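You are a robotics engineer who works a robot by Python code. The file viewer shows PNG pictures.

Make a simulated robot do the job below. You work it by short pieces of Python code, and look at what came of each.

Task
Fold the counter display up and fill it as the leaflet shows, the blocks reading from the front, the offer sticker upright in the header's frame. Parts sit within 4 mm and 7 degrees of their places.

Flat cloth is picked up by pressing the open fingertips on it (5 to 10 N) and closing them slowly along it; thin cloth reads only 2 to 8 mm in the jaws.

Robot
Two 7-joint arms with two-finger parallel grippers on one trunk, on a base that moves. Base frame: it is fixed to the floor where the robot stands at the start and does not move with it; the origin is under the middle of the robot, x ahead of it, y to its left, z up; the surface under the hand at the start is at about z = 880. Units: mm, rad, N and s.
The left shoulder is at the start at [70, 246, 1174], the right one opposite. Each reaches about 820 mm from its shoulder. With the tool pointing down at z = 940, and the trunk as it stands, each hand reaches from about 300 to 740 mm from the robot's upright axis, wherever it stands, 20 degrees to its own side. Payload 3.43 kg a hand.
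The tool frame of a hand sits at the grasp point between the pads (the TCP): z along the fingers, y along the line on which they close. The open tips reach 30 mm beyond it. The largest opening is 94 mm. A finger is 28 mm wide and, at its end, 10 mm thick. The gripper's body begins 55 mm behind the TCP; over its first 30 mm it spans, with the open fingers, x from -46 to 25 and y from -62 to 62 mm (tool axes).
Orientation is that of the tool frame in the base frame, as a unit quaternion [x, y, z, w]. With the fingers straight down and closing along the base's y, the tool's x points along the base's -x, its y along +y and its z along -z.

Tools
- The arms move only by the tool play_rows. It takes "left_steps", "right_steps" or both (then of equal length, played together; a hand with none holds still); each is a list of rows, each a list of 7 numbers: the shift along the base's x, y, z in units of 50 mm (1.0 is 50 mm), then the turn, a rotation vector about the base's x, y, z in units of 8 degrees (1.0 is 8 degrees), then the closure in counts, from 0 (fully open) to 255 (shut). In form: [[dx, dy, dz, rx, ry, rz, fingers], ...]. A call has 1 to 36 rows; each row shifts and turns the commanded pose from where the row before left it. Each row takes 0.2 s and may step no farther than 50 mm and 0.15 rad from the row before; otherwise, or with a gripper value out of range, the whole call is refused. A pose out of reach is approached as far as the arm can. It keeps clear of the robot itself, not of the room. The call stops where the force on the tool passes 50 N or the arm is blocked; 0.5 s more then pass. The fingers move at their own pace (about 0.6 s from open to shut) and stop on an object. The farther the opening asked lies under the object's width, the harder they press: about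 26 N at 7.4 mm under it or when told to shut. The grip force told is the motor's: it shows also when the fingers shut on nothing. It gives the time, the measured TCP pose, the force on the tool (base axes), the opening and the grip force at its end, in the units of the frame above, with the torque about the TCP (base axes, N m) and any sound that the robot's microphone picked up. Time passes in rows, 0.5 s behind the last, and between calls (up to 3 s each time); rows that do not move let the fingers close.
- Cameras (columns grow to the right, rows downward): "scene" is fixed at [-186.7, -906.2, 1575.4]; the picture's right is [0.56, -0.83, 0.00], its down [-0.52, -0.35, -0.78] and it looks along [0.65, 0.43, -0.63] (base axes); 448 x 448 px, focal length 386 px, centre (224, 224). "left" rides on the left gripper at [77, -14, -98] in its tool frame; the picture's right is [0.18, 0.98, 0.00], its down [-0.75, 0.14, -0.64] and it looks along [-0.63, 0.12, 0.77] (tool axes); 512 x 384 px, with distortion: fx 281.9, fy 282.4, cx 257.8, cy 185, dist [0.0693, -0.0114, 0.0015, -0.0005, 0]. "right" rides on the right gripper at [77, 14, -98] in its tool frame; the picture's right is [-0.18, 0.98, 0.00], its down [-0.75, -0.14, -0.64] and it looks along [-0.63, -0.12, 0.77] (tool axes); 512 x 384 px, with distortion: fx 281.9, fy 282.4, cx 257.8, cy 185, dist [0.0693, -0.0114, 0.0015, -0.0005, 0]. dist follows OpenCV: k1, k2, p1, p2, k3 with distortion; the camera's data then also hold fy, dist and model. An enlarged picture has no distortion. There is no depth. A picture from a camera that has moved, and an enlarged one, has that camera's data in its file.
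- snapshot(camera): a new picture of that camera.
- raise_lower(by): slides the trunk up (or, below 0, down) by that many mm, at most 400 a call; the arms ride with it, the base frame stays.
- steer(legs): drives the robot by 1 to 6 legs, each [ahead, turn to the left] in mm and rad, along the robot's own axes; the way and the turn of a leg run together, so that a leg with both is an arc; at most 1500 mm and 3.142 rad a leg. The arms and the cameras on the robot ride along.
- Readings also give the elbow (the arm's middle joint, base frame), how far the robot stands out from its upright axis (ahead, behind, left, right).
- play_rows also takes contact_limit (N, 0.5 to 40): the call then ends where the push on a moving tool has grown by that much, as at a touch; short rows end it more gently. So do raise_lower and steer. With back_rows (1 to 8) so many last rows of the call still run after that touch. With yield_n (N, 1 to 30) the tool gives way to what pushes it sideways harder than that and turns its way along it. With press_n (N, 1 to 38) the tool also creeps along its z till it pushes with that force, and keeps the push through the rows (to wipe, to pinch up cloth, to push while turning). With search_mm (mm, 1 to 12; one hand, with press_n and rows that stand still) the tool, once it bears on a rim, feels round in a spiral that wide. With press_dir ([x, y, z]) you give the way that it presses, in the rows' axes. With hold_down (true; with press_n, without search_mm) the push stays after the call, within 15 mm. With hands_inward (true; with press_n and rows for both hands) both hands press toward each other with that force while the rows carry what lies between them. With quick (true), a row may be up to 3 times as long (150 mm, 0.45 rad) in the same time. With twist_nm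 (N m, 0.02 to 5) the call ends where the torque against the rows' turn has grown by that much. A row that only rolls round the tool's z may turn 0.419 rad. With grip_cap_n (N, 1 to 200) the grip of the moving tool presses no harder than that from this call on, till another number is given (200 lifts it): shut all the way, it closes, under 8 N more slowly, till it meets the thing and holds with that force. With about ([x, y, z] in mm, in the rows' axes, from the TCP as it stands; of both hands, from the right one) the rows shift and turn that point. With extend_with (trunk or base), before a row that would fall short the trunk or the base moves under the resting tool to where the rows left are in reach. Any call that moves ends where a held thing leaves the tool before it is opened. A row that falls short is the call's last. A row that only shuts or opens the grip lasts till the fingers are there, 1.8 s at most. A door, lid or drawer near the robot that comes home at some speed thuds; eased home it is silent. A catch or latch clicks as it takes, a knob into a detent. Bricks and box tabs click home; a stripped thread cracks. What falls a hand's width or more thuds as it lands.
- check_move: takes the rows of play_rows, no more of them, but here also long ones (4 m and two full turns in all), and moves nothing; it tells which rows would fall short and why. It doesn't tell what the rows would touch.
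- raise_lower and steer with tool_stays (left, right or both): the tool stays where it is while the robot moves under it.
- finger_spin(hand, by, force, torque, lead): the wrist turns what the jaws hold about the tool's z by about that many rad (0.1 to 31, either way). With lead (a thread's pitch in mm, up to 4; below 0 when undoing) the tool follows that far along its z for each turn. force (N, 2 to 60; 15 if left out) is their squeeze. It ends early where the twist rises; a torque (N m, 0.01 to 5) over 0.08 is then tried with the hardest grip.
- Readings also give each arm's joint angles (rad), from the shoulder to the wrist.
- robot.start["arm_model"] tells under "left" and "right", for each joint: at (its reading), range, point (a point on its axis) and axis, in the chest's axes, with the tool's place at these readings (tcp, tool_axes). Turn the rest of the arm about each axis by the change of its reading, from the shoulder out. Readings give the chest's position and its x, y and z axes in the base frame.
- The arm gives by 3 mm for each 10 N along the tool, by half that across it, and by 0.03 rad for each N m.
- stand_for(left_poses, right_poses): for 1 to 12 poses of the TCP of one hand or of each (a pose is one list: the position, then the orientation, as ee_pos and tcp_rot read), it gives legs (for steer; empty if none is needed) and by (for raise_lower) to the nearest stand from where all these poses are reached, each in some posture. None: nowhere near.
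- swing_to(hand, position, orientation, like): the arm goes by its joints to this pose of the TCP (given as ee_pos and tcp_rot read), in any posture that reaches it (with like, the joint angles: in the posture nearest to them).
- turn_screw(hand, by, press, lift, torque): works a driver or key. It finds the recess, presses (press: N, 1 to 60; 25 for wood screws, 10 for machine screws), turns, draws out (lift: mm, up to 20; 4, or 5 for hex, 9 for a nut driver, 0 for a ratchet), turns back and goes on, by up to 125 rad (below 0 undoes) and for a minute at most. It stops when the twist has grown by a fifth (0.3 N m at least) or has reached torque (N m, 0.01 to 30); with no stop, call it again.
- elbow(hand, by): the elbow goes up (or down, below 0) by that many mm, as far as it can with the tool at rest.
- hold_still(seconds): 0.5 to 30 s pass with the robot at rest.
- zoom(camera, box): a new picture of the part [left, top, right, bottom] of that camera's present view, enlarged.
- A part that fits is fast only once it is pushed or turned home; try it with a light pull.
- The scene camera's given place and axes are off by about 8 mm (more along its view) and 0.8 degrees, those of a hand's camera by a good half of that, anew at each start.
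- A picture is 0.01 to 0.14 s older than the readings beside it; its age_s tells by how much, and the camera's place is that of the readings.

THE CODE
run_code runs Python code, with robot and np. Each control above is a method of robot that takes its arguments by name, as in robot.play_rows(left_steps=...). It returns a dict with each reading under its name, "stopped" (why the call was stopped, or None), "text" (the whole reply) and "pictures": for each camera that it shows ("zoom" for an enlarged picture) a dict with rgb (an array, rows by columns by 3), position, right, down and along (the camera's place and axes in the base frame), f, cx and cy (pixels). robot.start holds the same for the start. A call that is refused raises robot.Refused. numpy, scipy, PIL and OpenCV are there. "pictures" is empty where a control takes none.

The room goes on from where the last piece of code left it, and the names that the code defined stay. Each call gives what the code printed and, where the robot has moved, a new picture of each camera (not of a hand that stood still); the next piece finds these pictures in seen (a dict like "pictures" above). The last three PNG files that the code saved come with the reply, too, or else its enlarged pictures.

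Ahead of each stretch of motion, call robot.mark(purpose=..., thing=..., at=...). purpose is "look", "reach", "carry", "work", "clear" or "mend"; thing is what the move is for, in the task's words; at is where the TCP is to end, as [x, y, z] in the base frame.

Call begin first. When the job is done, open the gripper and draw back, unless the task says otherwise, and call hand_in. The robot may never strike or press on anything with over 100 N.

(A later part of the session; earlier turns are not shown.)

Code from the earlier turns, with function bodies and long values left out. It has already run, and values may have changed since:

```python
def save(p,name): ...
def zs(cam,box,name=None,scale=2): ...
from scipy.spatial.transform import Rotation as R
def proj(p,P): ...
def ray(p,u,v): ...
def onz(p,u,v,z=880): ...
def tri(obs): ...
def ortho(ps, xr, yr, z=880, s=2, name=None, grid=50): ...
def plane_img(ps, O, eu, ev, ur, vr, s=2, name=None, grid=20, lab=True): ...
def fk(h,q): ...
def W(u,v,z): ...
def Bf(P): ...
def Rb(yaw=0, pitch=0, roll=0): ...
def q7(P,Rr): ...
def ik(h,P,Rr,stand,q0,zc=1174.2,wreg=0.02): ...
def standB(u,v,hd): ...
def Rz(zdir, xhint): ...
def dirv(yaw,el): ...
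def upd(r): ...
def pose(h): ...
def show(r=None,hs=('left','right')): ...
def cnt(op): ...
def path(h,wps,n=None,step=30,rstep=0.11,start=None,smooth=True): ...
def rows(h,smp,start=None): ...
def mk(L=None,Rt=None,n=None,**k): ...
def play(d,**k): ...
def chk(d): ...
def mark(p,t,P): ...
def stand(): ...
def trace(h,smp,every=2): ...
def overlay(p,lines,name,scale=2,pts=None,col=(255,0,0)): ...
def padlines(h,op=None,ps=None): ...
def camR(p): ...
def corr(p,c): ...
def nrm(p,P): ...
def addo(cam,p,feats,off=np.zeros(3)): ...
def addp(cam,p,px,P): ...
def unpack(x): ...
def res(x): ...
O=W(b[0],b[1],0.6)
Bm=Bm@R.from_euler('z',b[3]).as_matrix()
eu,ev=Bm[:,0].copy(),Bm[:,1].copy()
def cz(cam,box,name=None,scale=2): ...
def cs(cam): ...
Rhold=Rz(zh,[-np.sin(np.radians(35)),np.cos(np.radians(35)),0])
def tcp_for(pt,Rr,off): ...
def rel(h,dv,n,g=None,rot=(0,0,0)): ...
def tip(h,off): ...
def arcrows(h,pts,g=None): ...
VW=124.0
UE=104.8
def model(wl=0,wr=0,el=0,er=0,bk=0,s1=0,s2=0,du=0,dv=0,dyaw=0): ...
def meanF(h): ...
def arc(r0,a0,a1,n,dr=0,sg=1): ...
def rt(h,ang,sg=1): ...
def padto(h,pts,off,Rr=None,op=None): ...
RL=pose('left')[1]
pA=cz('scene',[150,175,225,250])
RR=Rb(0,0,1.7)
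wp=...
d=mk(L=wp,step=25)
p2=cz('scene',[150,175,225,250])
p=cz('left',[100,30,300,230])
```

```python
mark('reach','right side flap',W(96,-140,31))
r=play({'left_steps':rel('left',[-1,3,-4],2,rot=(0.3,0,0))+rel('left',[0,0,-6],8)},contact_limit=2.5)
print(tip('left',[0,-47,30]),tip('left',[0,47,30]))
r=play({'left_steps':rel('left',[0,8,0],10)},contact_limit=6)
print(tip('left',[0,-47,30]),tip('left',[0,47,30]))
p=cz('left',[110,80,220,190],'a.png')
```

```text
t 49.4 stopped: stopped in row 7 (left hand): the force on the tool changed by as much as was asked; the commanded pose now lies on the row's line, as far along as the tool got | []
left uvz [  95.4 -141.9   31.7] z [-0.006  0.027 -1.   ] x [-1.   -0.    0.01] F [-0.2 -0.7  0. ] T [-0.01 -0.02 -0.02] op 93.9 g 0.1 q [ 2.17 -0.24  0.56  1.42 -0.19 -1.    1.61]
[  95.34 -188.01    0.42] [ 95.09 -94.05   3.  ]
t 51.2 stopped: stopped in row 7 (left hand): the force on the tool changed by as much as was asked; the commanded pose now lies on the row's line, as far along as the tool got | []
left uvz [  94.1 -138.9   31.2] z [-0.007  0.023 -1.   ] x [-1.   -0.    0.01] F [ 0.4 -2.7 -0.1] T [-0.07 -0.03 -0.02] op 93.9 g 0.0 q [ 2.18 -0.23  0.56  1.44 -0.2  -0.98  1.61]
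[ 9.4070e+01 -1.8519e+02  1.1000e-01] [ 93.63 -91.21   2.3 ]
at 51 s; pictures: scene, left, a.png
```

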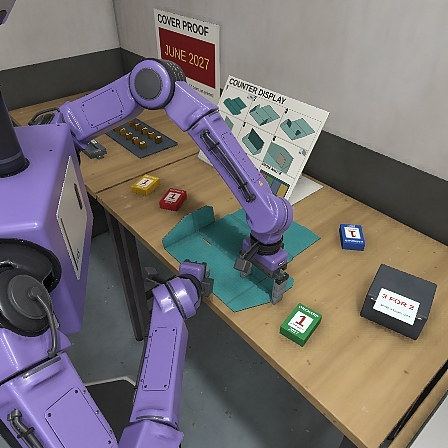

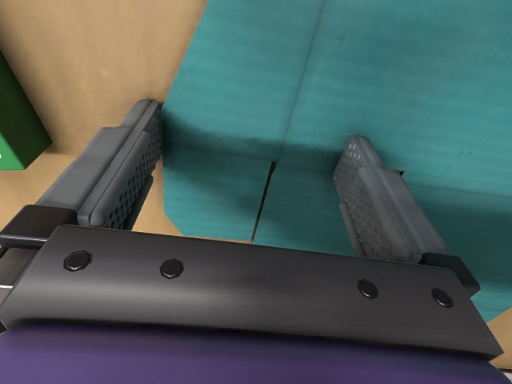

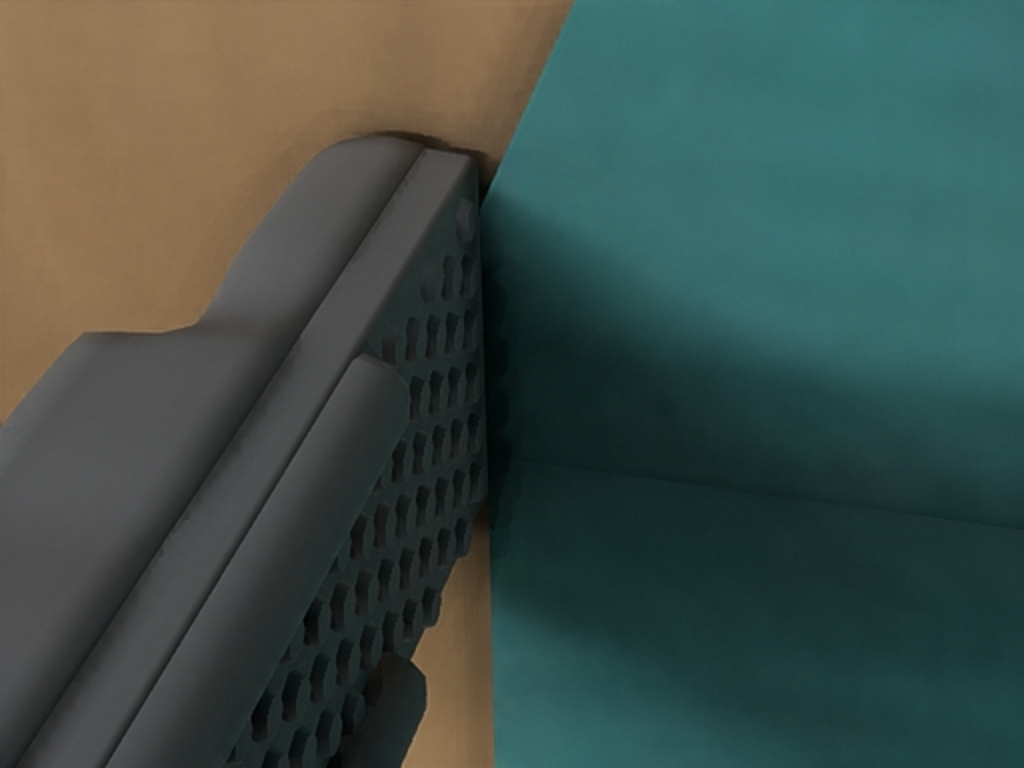

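```python
mark('work','fold the right side up',W(95,-66,77))
rw=rel('left',[0,1.0,0],1)+rel('left',[0,0,0],1)+rel('left',[0,0.4,5],3)+arcrows('left',arc(62.6,3.5,28,7,dr=-0.5,sg=-1))+rel('left',[0,0,0],2)
r=play({'left_steps':rw}); print(tip('left',[0,-47,30]),meanF('left'),rt('left',28,-1))
if meanF('left')[1]<-2:
    RR=pose('left')[1]
    r=play({'left_steps':arcrows('left',arc(61.5,28,64,8,dr=-1.2,sg=-1))}); print(tip('left',[0,-47,30]))
    d=mk(L=padto('left',[(95,-140,53.5),(95,-125,49),(95,-111,44.7)],[0,-47,30],RR),n=6); d['left_steps']+=rel('left',[0,0,0],2)
    r=play(d); print(tip('left',[0,-47,30]),meanF('left'),rt('left',106,-1))
pA=cz('scene',[205,230,305,330]); overlay(pA,[model(wr=a)[k] for a in(106,) for k in('wingR','earR','floor')],'a.png')
```

```text
t 54.1 stopped: None | ['left_mean force: [0.07, 0.26, 0.2]', 'right_mean force: [-0.92, 0.17, 14.94]']
left uvz [  94.9 -130.    61.9] z [-0.006  0.027 -1.   ] x [-1.   -0.    0.01] F [ 0.1 -0.6 -0.1] T [0.02 0.01 0.04] op 93.9 g 0.1 q [ 2.26 -0.19  0.58  1.49 -0.16 -1.02  1.61]
[  94.81 -176.14   30.62] [-0.    0.27  0.2 ] rad -0.14 tan 0.30
at 54 s; pictures: scene, left, a.png
```

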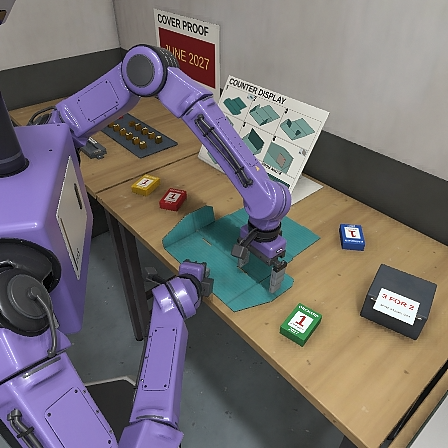

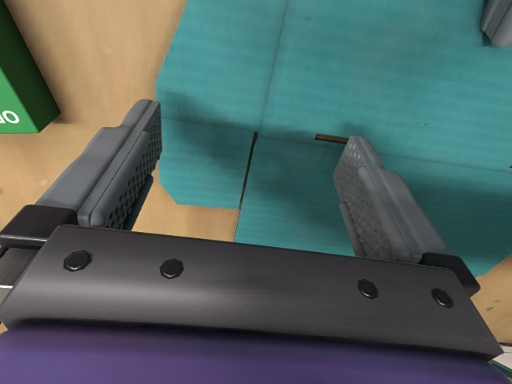

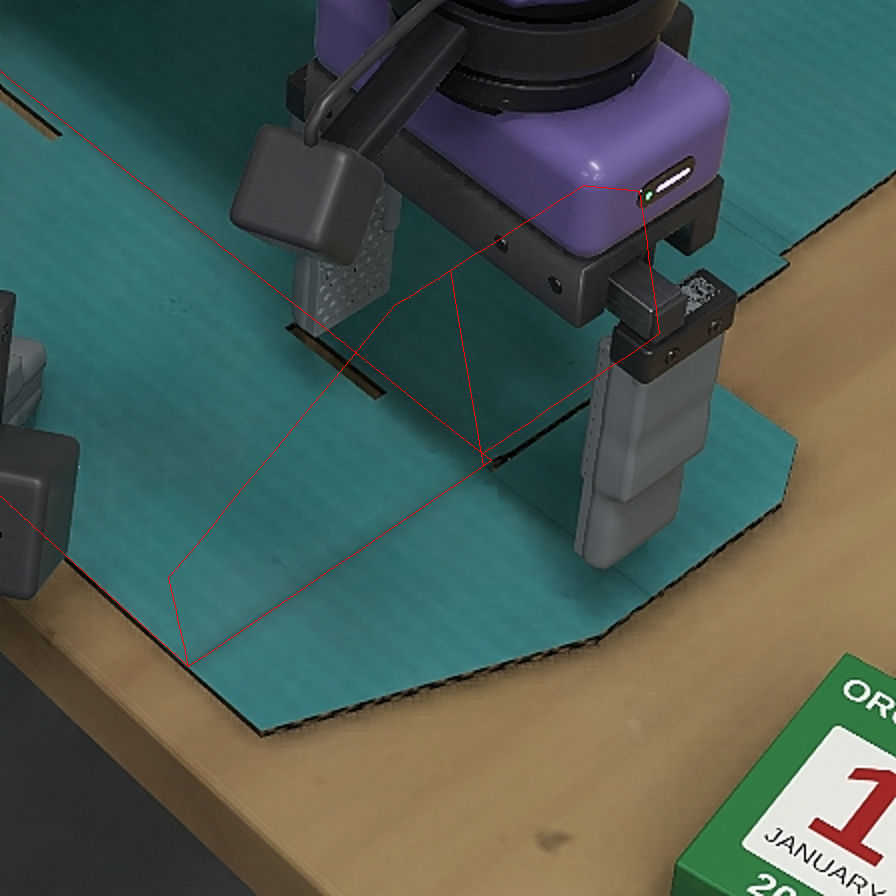

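```python
overlay(pA,[model(wr=a)[k] for a in(0,10) for k in('wingR','earR','floor')],'b.png')
mark('mend','right side flap',W(95,-140,31))
RR=Rb(0,0,2.1)
r=play(mk(L=[(tcp_for((96,-186,18),RR,[0,-47,30]),RR,94),(tcp_for((96,-189,2.5),RR,[0,-47,30]),RR,94)],n=5))
print(tip('left',[0,-47,30]),tip('left',[0,47,30]))
r=play({'left_steps':rel('left',[0,0,-7],8)},contact_limit=4)
print(tip('left',[0,-47,30]),tip('left',[0,47,30]))
t=tip('left',[0,-47,30])
r=play({'left_steps':rel('left',[0,0,-0.6],1)+rel('left',[0,-183.6-t[1],0],3)+rel('left',[0,0,0],3)})
print(tip('left',[0,-47,30]),tip('left',[0,47,30]),meanF('left'))
p=cz('left',[110,80,220,190],'a.png')
```

```text
t 56.1 stopped: None | []
left uvz [  96.6 -143.9   34. ] z [ 0.002  0.033 -0.999] x [-1. -0. -0.] F [-0.  -0.2  0. ] T [ 0.01 -0.02  0.  ] op 93.9 g 0.1 q [ 2.18 -0.25  0.55  1.41 -0.17 -1.    1.61]
[  96.84 -189.92    2.49] [ 96.4  -95.97   5.54]
t 57.9 stopped: stopped in row 7 (left hand): the force on the tool changed by as much as was asked; the commanded pose now lies on the row's line, as far along as the tool got | []
left uvz [  96.6 -144.    31.3] z [-0.    0.03 -1.  ] x [-1. -0. -0.] F [-1.1  0.1  0.4] T [-0.1   0.05 -0.08] op 93.9 g 0.0 q [ 2.15 -0.22  0.58  1.41 -0.24 -1.02  1.65]
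[ 9.6630e+01 -1.9008e+02 -1.1000e-01] [ 96.56 -96.13   2.74]
t 59.4 stopped: None | ['left_mean force: [-1.15, -4.74, 0.89]', 'right_mean force: [0.14, 1.3, 15.05]']
left uvz [  95.5 -139.5   30.3] z [ 0.002  0.029 -1.   ] x [-1. -0. -0.] F [-0.2 -5.4  0.7] T [-0.1  -0.01 -0.03] op 93.9 g 0.1 q [ 2.16 -0.21  0.58  1.44 -0.25 -1.    1.65]
[  95.68 -185.67   -1.03] [ 95.42 -91.71   1.65] [ 0.13 -4.88  0.89]
at 59 s; pictures: scene, left, b.png, a.png
```

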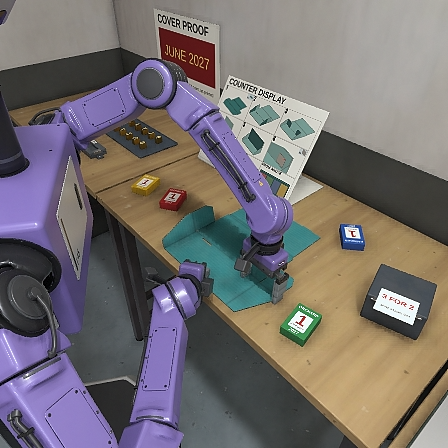

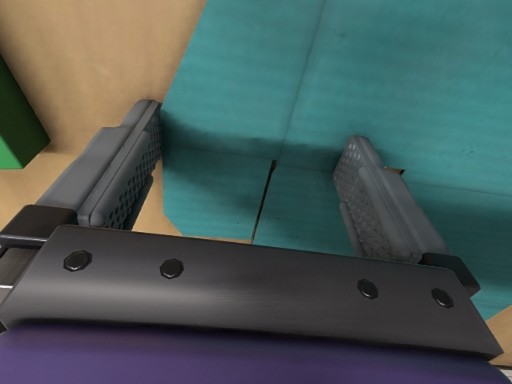

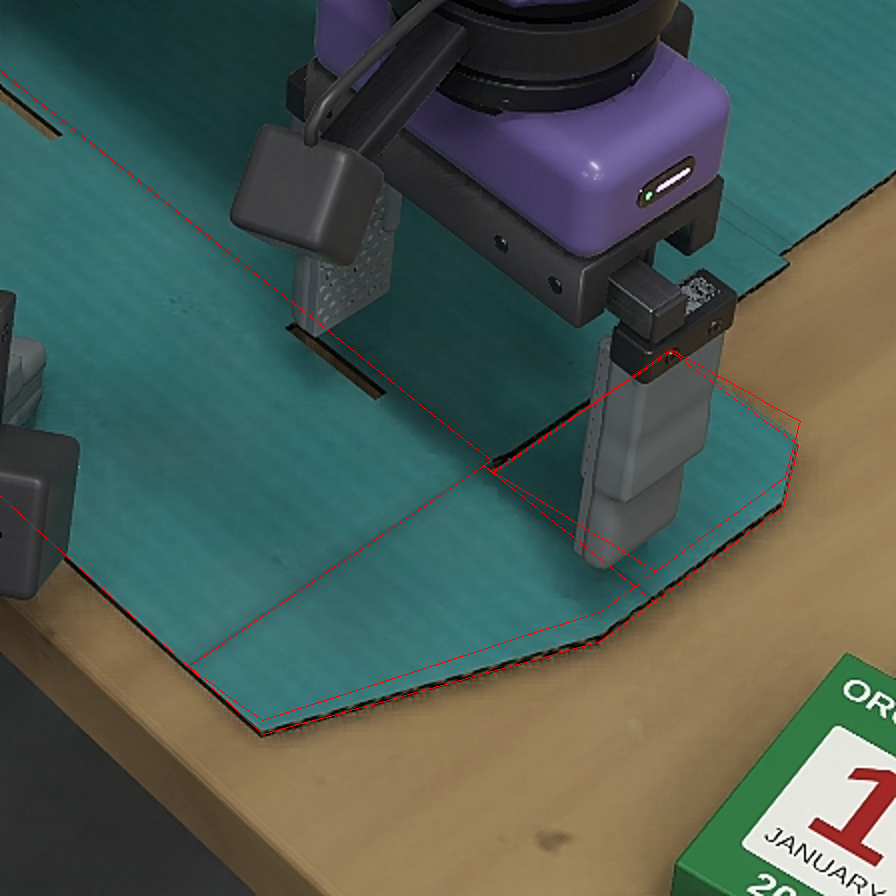

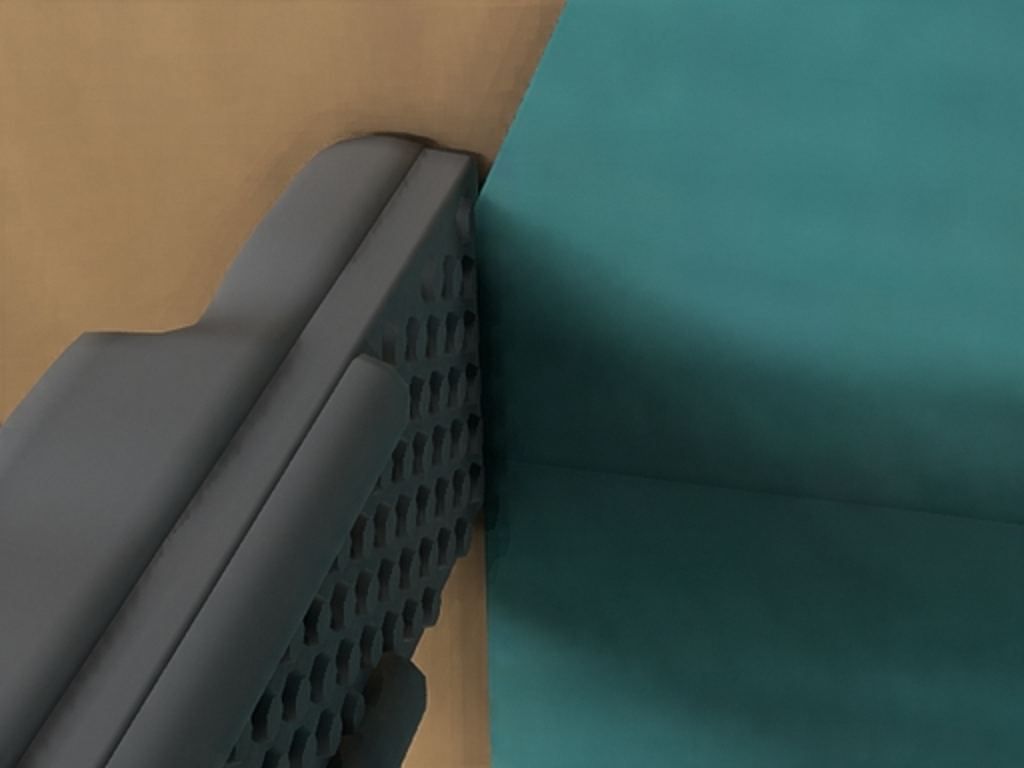

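```python
mark('work','fold the right side up',W(95,-66,77))
r=play({'left_steps':rel('left',[0,0.6,5],3)+rel('left',[0,0,0],2)})
print(tip('left',[0,-47,30]),meanF('left'))
if meanF('left')[1]<-3:
    r=play({'left_steps':arcrows('left',arc(62.6,3.0,15,4,dr=-0.4,sg=-1))+rel('left',[0,0,0],2)})
    print(tip('left',[0,-47,30]),meanF('left'),rt('left',15,-1))
p=cz('left',[110,80,220,190],'a.png')
```

```text
t 60.5 stopped: None | ['left_mean force: [-1.24, -4.35, -0.41]', 'right_mean force: [0.24, 1.13, 14.96]']
left uvz [  96.5 -139.6   36.7] z [ 0.002  0.031 -1.   ] x [-1. -0. -0.] F [-0.9 -4.2 -0.8] T [-0.1   0.   -0.05] op 93.9 g 0.0 q [ 2.17 -0.21  0.58  1.44 -0.24 -1.01  1.65]
[  96.63 -185.64    5.28] [-0.05 -4.52 -0.41]
t 61.8 stopped: None | ['left_mean force: [-0.98, -4.01, -0.38]', 'right_mean force: [0.27, 1.61, 15.29]']
left uvz [  97.1 -135.6   47.7] z [ 0.002  0.031 -1.   ] x [-1. -0. -0.] F [ 0.7 -3.1 -0.4] T [-0.04 -0.02  0.03] op 93.9 g 0.1 q [ 2.2  -0.19  0.59  1.46 -0.23 -1.02  1.65]
[  97.29 -181.65   16.28] [ 0.11 -4.13 -0.38] rad 3.89 tan -1.44
at 62 s; pictures: scene, left, a.png
```

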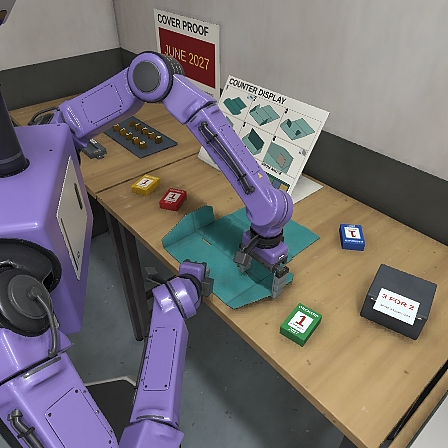

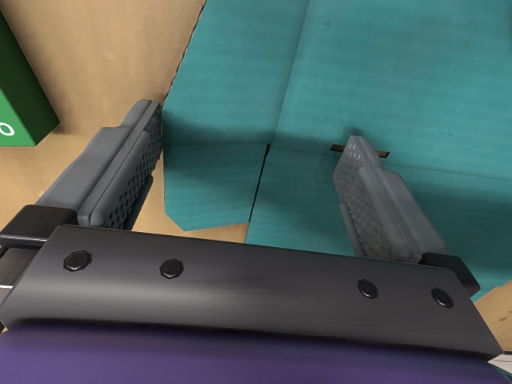

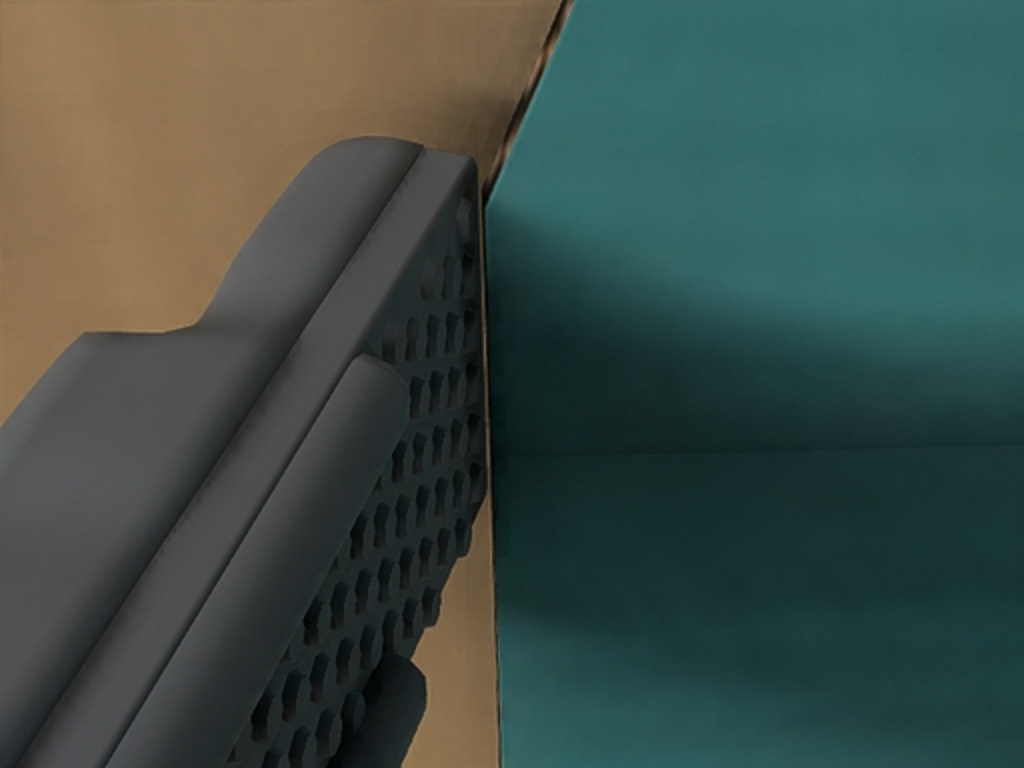

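```python
r=play({'left_steps':arcrows('left',arc(62.0,15,30,5,dr=-0.9,sg=-1))+arcrows('left',arc(61.0,30,64,8,dr=-1.3,sg=-1))+rel('left',[0,0,0],2)})
print(tip('left',[0,-47,30]),meanF('left'),rt('left',64,-1))
if meanF('left')[1]<-1:
    RR=pose('left')[1]
    d=mk(L=padto('left',[(95,-139,52.5),(95,-125,49),(95,-111,44.7)],[0,-47,30],RR),n=6); d['left_steps']+=rel('left',[0,0,0],2)
    r=play(d); print(tip('left',[0,-47,30]),meanF('left'),rt('left',106,-1))
pA=cz('scene',[205,220,305,320]); overlay(pA,[model(wr=a)[k] for a in(106,) for k in('wingR','earR','floor')],'a.png')
```

```text
t 65.0 stopped: None | ['left_mean force: [-0.76, -3.01, 2.23]', 'right_mean force: [0.12, 1.48, 14.63]']
left uvz [  94.9 -103.3   87.5] z [ 0.004  0.029 -1.   ] x [-1. -0. -0.] F [-1.  -4.   1.4] T [-0.1  0.   0. ] op 93.9 g 0.1 q [ 2.35 -0.1   0.6   1.62 -0.21 -1.03  1.63]
[  95.21 -149.46   56.16] [ 0.06 -3.1   2.23] rad 3.36 tan -1.81
t 66.6 stopped: None | ['left_mean force: [-0.39, -1.81, 1.86]', 'right_mean force: [0.47, 1.45, 15.16]']
left uvz [ 96.2 -63.1  74.3] z [ 0.004  0.031 -1.   ] x [-1. -0. -0.] F [-0.8 -2.1  1.6] T [-0.13 -0.02  0.01] op 93.9 g 0.1 q [ 2.4  -0.03  0.56  1.78 -0.29 -0.93  1.61]
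[  96.49 -109.12   42.87] [ 0.1  -1.85  1.86] rad 1.28 tan -2.29
at 67 s; pictures: scene, left, a.png
```

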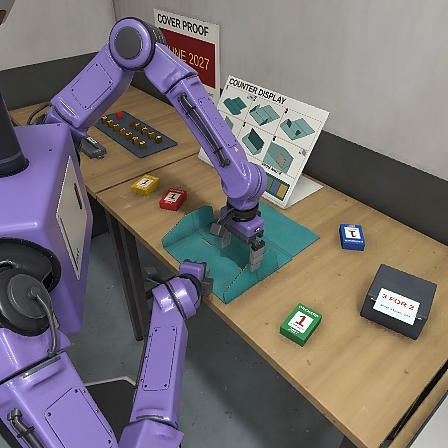

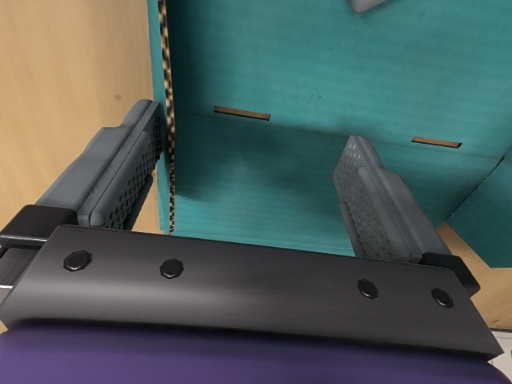

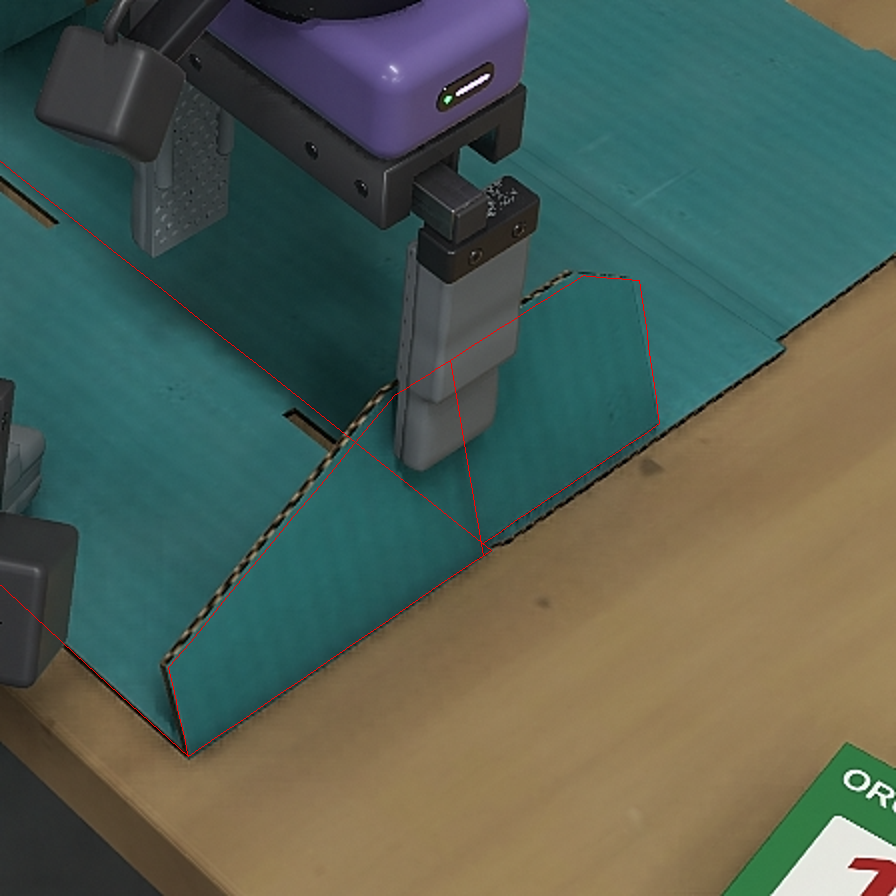

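```python
R0=Rb(0)
def earpts(sg,z=14):
    pts=[]
    for a in (0,15,30,45,60,75):
        rr=47+9*a/75; t=np.radians(a)
        pts.append((UE+rr*np.cos(t)+np.sin(t)*1, sg*(VW-rr*np.sin(t)+np.cos(t)*1), z))
    pts+= [(106,sg*68,z),(94,sg*68,z)]
    return pts
offR=[14,-47,30]; offL=[14,47,30]
wp=padto('left',[(86,-138,46),(120,-142,32),(152,-141,14)],offR,R0)
mark('reach','right ear',wp[-1][0])
r=play(mk(L=wp,step=20)); print(tip('left',offR))
p=cz('scene',[205,220,305,320]); overlay(p,[model(wr=a)[k] for a in(80,) for k in('wingR','earR','floor')],'a.png')
wp=padto('left',earpts(-1),offR,R0)
mark('work','fold the right ear in',wp[-1][0])
d=mk(L=wp,step=9); d['left_steps']+=rel('left',[0,0,0],2); chk(d)
r=play(d,contact_limit=None) if False else play(d)
print(tip('left',offR),meanF('left'))
p=cz('scene',[205,220,305,320]); overlay(p,[model(wr=90,er=107)[k] for k in('wingR','earR','floor')],'b.png')
```

```text
t 68.4 stopped: None | []
left uvz [163.8 -97.7  46.3] z [-0.005 -0.005 -1.   ] x [-1.    0.    0.01] F [-2.8 -6.4  6.9] T [-0.34  0.09 -0.04] op 93.9 g 0.1 q [ 2.16 -0.02  0.53  1.45 -0.29 -1.01  1.5 ]
[ 149.57 -144.78   16.6 ]
15 rows: every row is in reach
t 71.4 stopped: stopped in row 14 (left hand): the force on the tool passed its limit at 67 N (the readings are from after the stop); the commanded pose is now the measured one | []
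left uvz [140.6 -25.6  53.5] z [ 0.037 -0.051 -0.998] x [-1.   -0.06 -0.03] F [ 0.9 -1.   0.2] T [-0.05 -0.    0.02] op 93.9 g 0.0 q [ 2.4   0.08  0.44  1.86 -0.41 -0.72  1.53]
[130.43 -74.84  25.57] [ 0.1  -1.85  1.86]
at 71 s; hardest force stop 67 N; pictures: scene, right, left, a.png, b.png
```

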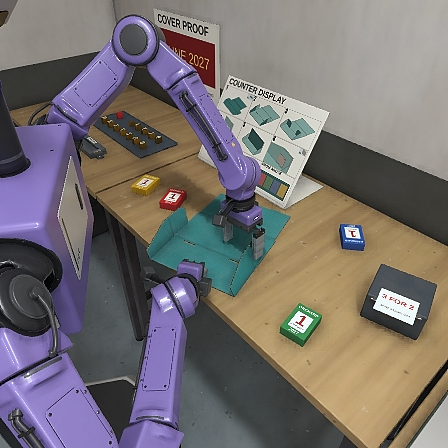

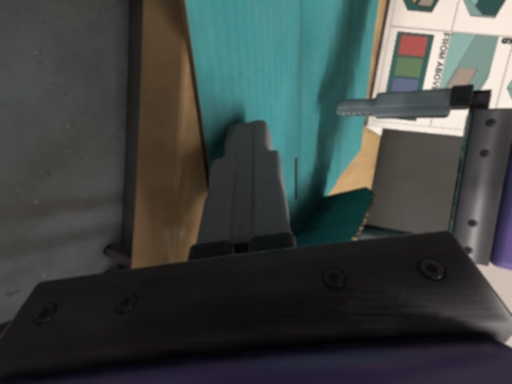

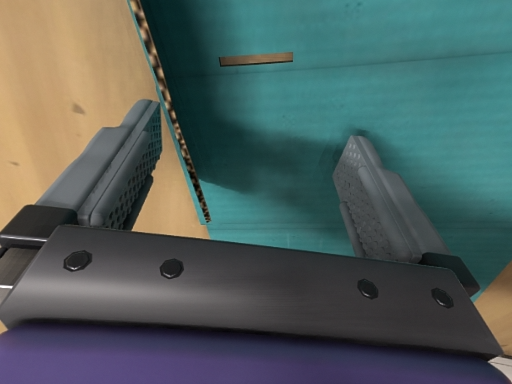

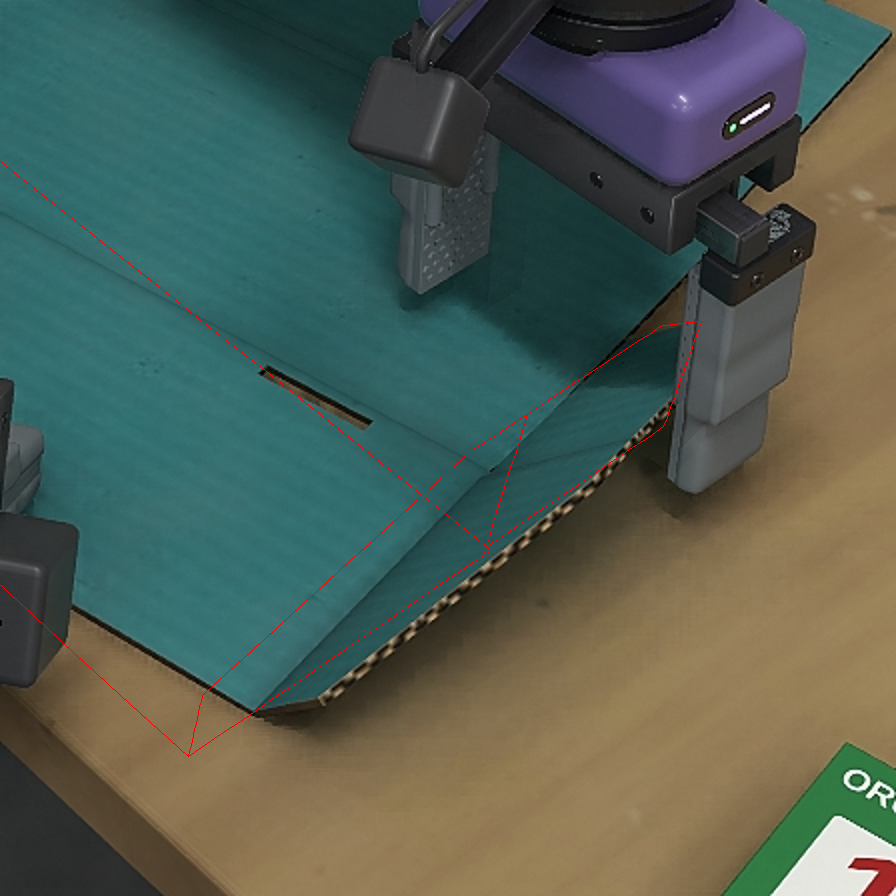

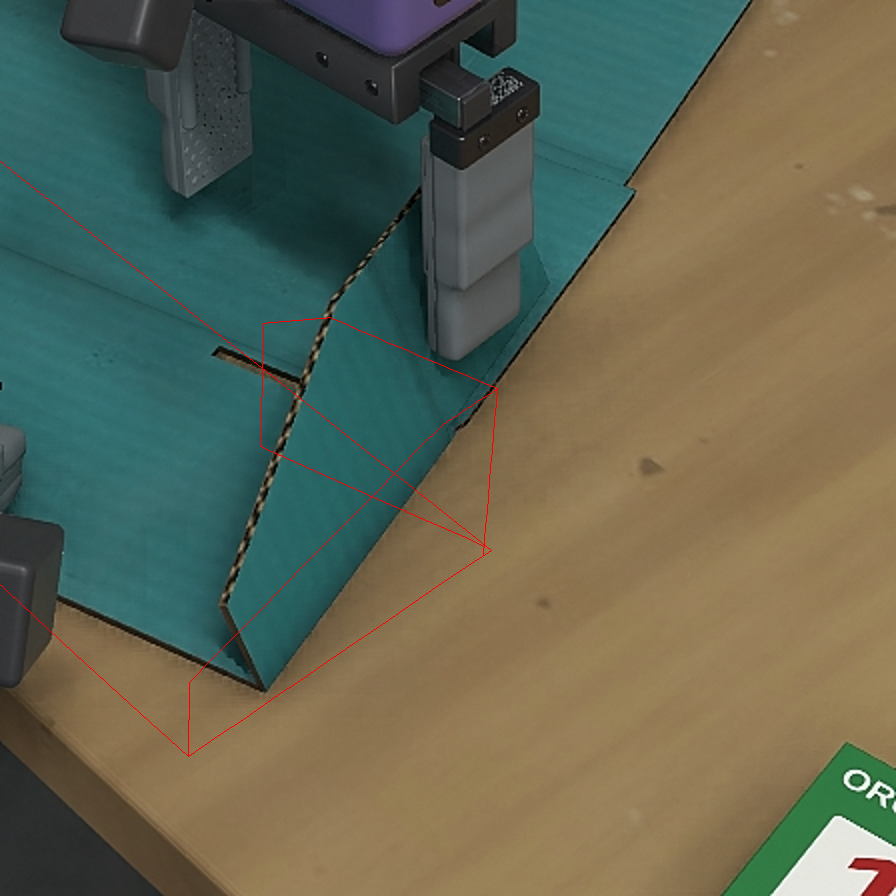

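```python
show()
print(r['text'])
T3=[cs('scene')]+[cz('scene',[u,v,u+75,v+75]) for u in (140,200,260) for v in (165,225)]
plane_img(T3,W(0,0,2),eu,ev,(-60,460),(-260,400),s=1.8,name='a.png')
cz('scene',[140,160,300,320],'b.png')
cz('right',[180,0,512,250],'c.png')
```

```text
left uvz [140.6 -25.6  53.5] z [ 0.037 -0.051 -0.998] x [-1.   -0.06 -0.03] F [ 0.9 -1.   0.2] T [-0.05 -0.    0.02] op 93.9 g 0.0 q [ 2.4   0.08  0.44  1.86 -0.41 -0.72  1.53]
right uvz [ -0.6 -26.9  26.4] z [ 0.707  0.514 -0.486] x [-0.58  0.81  0.02] F [0.2 0.8 3. ] T [ 0.04 -0.05  0.06] op 0.0 g 19.5 q [ 0.55  0.82  1.89  2.32 -2.5  -0.72  2.13]
time_s: 71.4
left_ee_pos: [443.8, -534.2, 934.1]
left_tcp_rot: [0.103, 0.994, -0.028, 0.014]
left_wrist_force: [0.6, -1.2, 0.2]
left_wrist_torque: [-0.05, 0.01, 0.02]
left_opening: 93.9
left_gripper_force: 0.0
left_joint angles: [2.398, 0.075, 0.44, 1.862, -0.414, -0.724, 1.532]
left_elbow: [413.1, -291.3, 1367.1]
right_ee_pos: [307.2, -498.4, 907.0]
right_tcp_rot: [0.496, 0.705, 0.42, 0.284]
right_wrist_force: [0.4, 0.7, 3.0]
right_wrist_torque: [0.03, -0.06, 0.06]
right_opening: 0.0
right_gripper_force: 19.5
right_joint angles: [0.55, 0.822, 1.894, 2.321, -2.498, -0.724, 2.133]
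right_elbow: [-141.4, -722.3, 991.6]
left joints allow a turn about the tool's z of: [5.236, -1.745]
trunk travel left (down, up): [-753.0, 87.0]
robot x, y, heading: [30.6, -276.1, -0.78]
stands out: [526.0, 272.0, 318.0, 510.0]
chest position: [29.9, -273.6, 1172.3]
chest axes: [[0.7131, -0.7011, -0.0006], [0.7011, 0.7131, 0.0002], [0.0003, -0.0006, 1.0]]
stops so far: 1, the hardest at 67 N
stopped in row 14 (left hand): the force on the tool passed its limit at 67 N (the readings are from after the stop); the commanded pose is now the measured one
at 72 s; pictures: a.png, b.png, c.png
```

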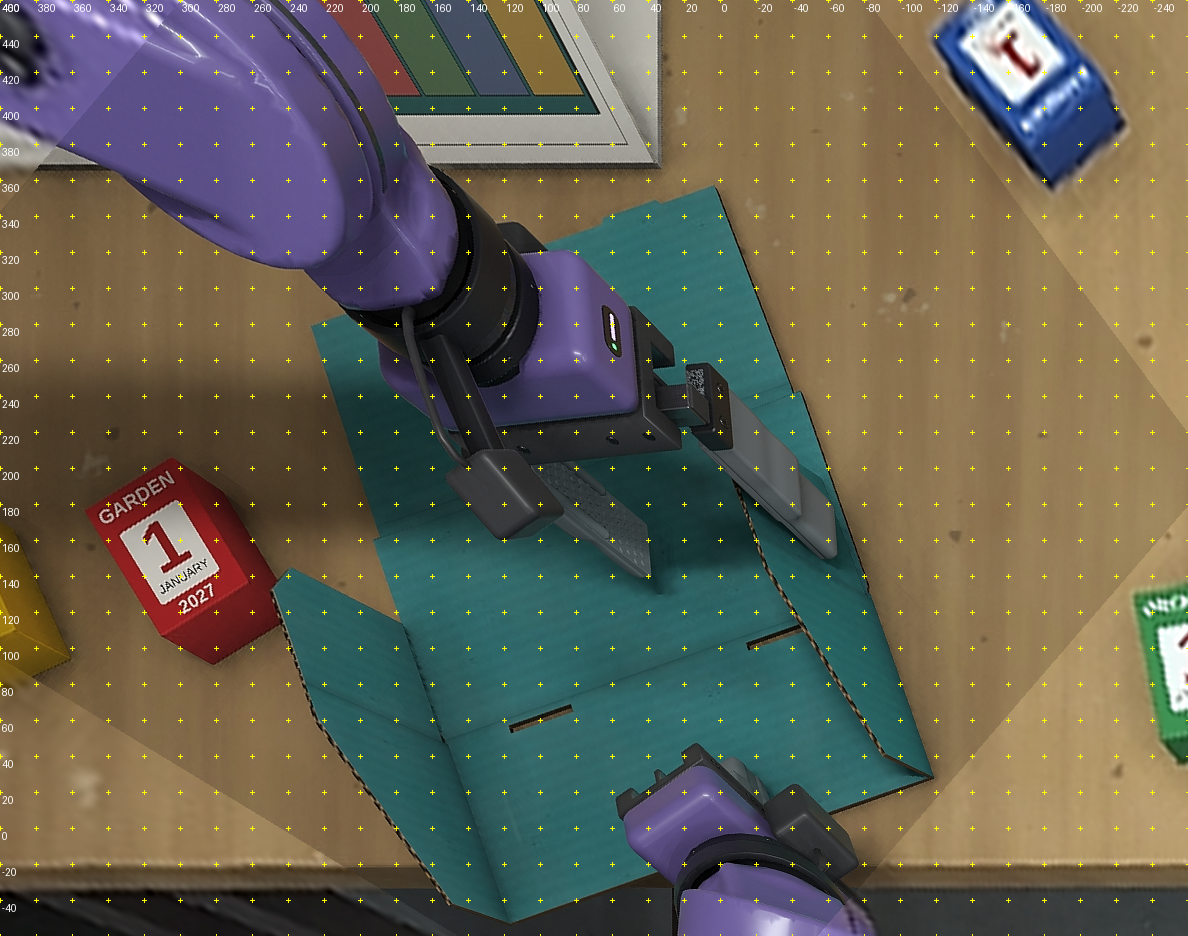

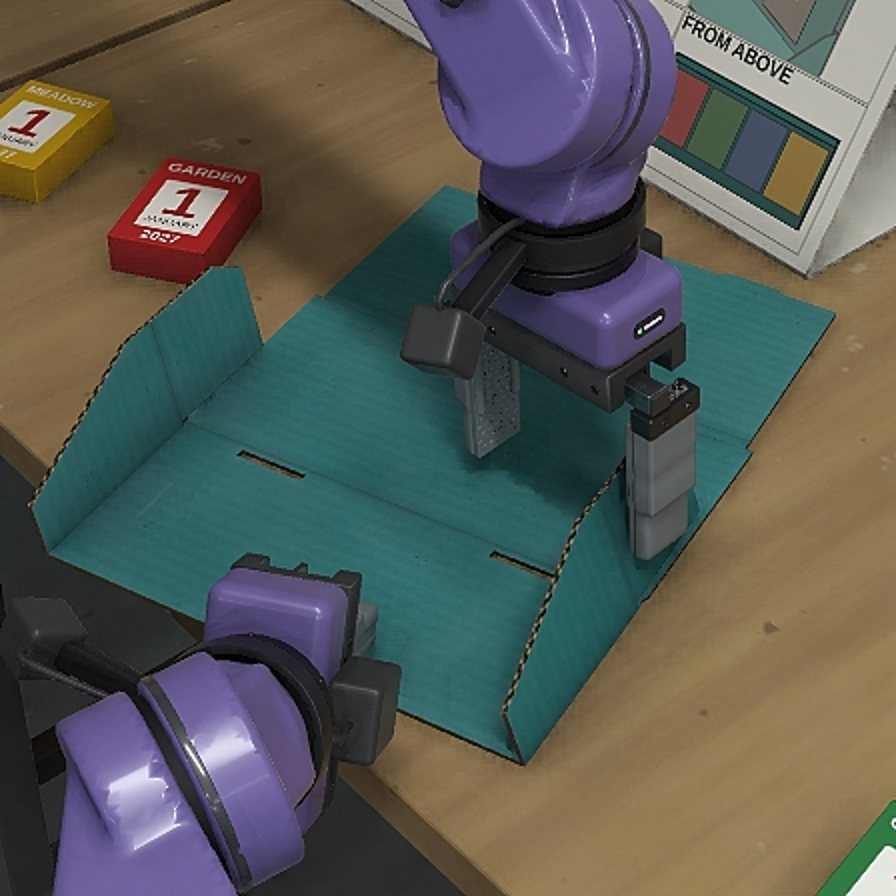

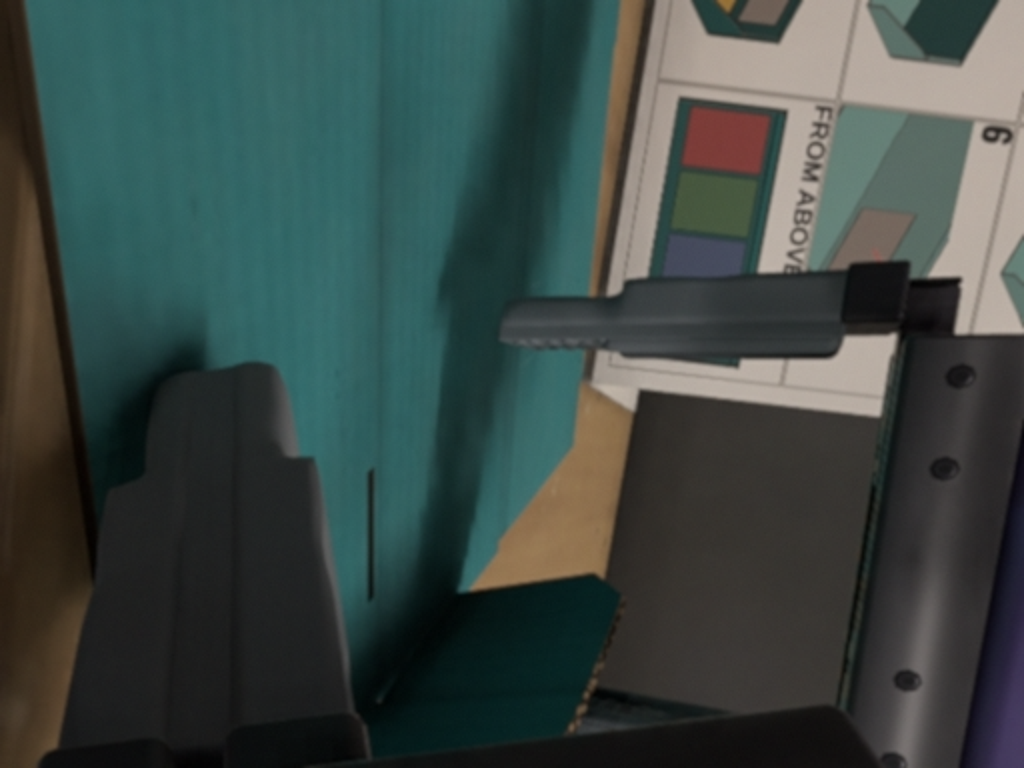

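```python
O_T=O.copy(); Bm_T=Bm.copy()      # table-aligned frame
def setframe(du,dv,dyaw):
    global O,Bm,eu,ev
    O=W(du,dv,0); Bm=Bm@R.from_euler('z',dyaw,degrees=True).as_matrix(); eu,ev=Bm[:,0].copy(),Bm[:,1].copy()
setframe(-12,-1.1,19.2)
print(tip('left',offR),tip('right',[0,0,30]))
R0=Rb(0)
wp=padto('left',[(111,-146,28)],offR,R0)
mark('mend','right side flap',wp[-1][0])
r=play(mk(L=wp,n=6),contact_limit=8); print(tip('left',offR))
p=cz('scene',[195,215,295,315]); overlay(p,[model(wr=a)[k] for a in(80,) for k in('wingR','earR','floor','back')],'a.png')
p=cz('left',[100,0,400,240]); overlay(p,[model(wr=a)[k] for a in(80,) for k in('wingR','earR','floor','back')],'b.png')
```

```text
[ 110.26 -116.48   25.57] [ 27.33 -20.54  11.82]
t 74.2 stopped: None | []
left uvz [124.7 -96.7  59. ] z [-0.006  0.01  -1.   ] x [-1.    0.    0.01] F [-0.2  0.3 -0.7] T [ 0.02 -0.01 -0.03] op 93.9 g 0.0 q [ 2.36 -0.03  0.44  1.72 -0.21 -0.87  1.75]
[ 110.42 -143.37   28.6 ]
at 74 s; pictures: scene, left, a.png, b.png
```

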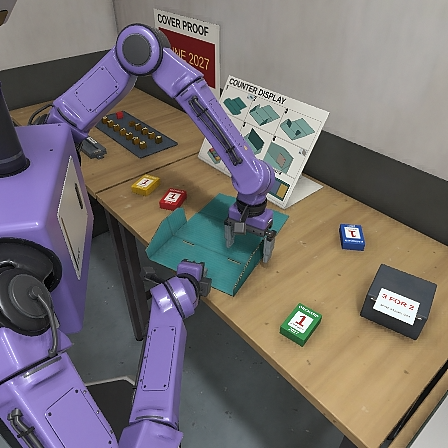

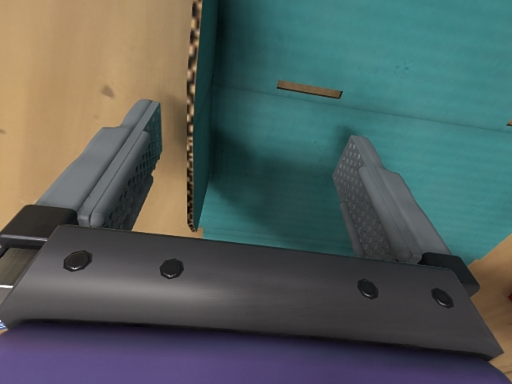

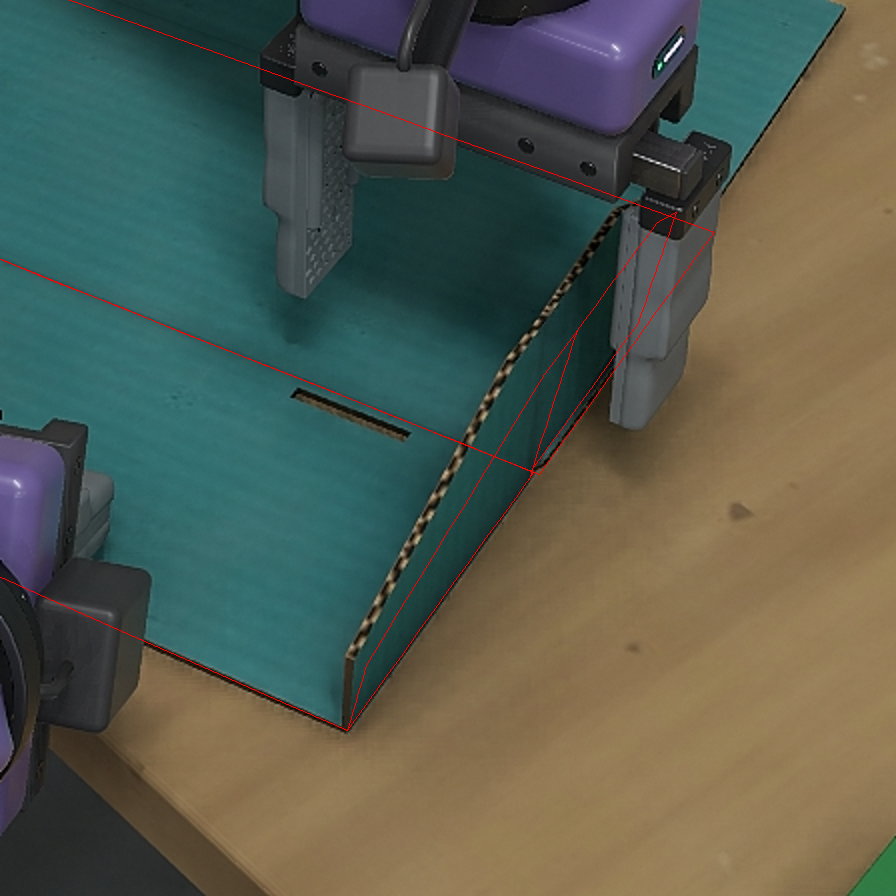

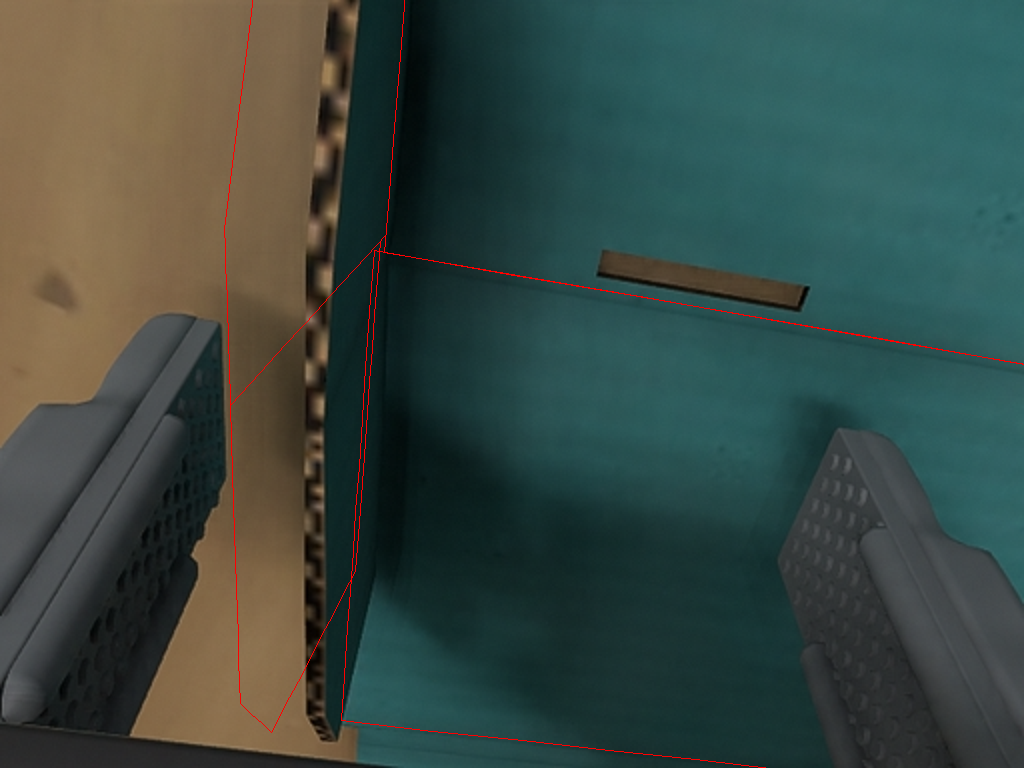

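```python
Pr,Rr_=pose('right'); Rhold2=Rhold
Ph2=tcp_for((44,-15,12.5),Rhold2,[0,0,30])
wp=padto('left',[(152,-135,14)],offR,R0)
mark('mend','hold the display floor down',Ph2)
r=play(mk(L=wp,Rt=[(Pr+[0,0,3],Rhold2,0),(Ph2+[0,0,1.5],Rhold2,0),(Ph2,Rhold2,0)],n=4))
mark('work','hold the display floor down',Ph2)
r=play({'right_steps':[[0,0,0,0,0,0,255]]*6},press_n=28,press_dir=[0,0,-1],hold_down=True)
print(tip('left',offR),tip('right',[0,0,30]))
p=cz('scene',[195,215,295,315]); overlay(p,[model(wr=a)[k] for a in(90,) for k in('wingR','earR','floor','back')],'a.png')
p=cz('scene',[140,195,220,275]); overlay(p,[model(wl=a)[k] for a in(80,90) for k in('wingL','earL','floor','back')],'b.png')
p=cz('left',[100,0,400,240]); overlay(p,[model(wr=a)[k] for a in(90,) for k in('wingR','earR','floor','back')],'c.png')
```

```text
t 75.5 stopped: None | []
left uvz [165.5 -89.7  42.2] z [ 0.     0.002 -1.   ] x [-1.  0. -0.] F [ 0.3 -0.1 -1. ] T [-0.   -0.01 -0.01] op 93.9 g 0.0 q [ 2.3   0.04  0.39  1.68 -0.26 -0.85  1.68]
right uvz [ 18.9 -22.   25.8] z [ 0.832  0.237 -0.502] x [-0.27  0.96  0.  ] F [ 0.2  0.1 -0.8] T [-0.01 -0.03  0.01] op 0.0 g 20.4 q [ 0.56  0.74  1.89  2.28 -2.5  -0.8   2.16]
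t 77.0 stopped: None | ['left_mean force: [-0.01, -0.05, 0.08]', 'right_mean force: [0.62, -1.51, 17.27]']
right uvz [ 17.5 -23.3  22.2] z [ 0.85   0.236 -0.471] x [-0.27  0.96 -0.01] F [ 0.3 -3.2 27.1] T [ 0.13 -0.6  -0.04] op 0.0 g 20.0 q [ 0.54  0.75  1.89  2.26 -2.55 -0.74  2.14]
[ 150.25 -135.05   14.38] [ 43.   -16.2    8.06]
at 77 s; pictures: scene, right, left, a.png, b.png, c.png
```

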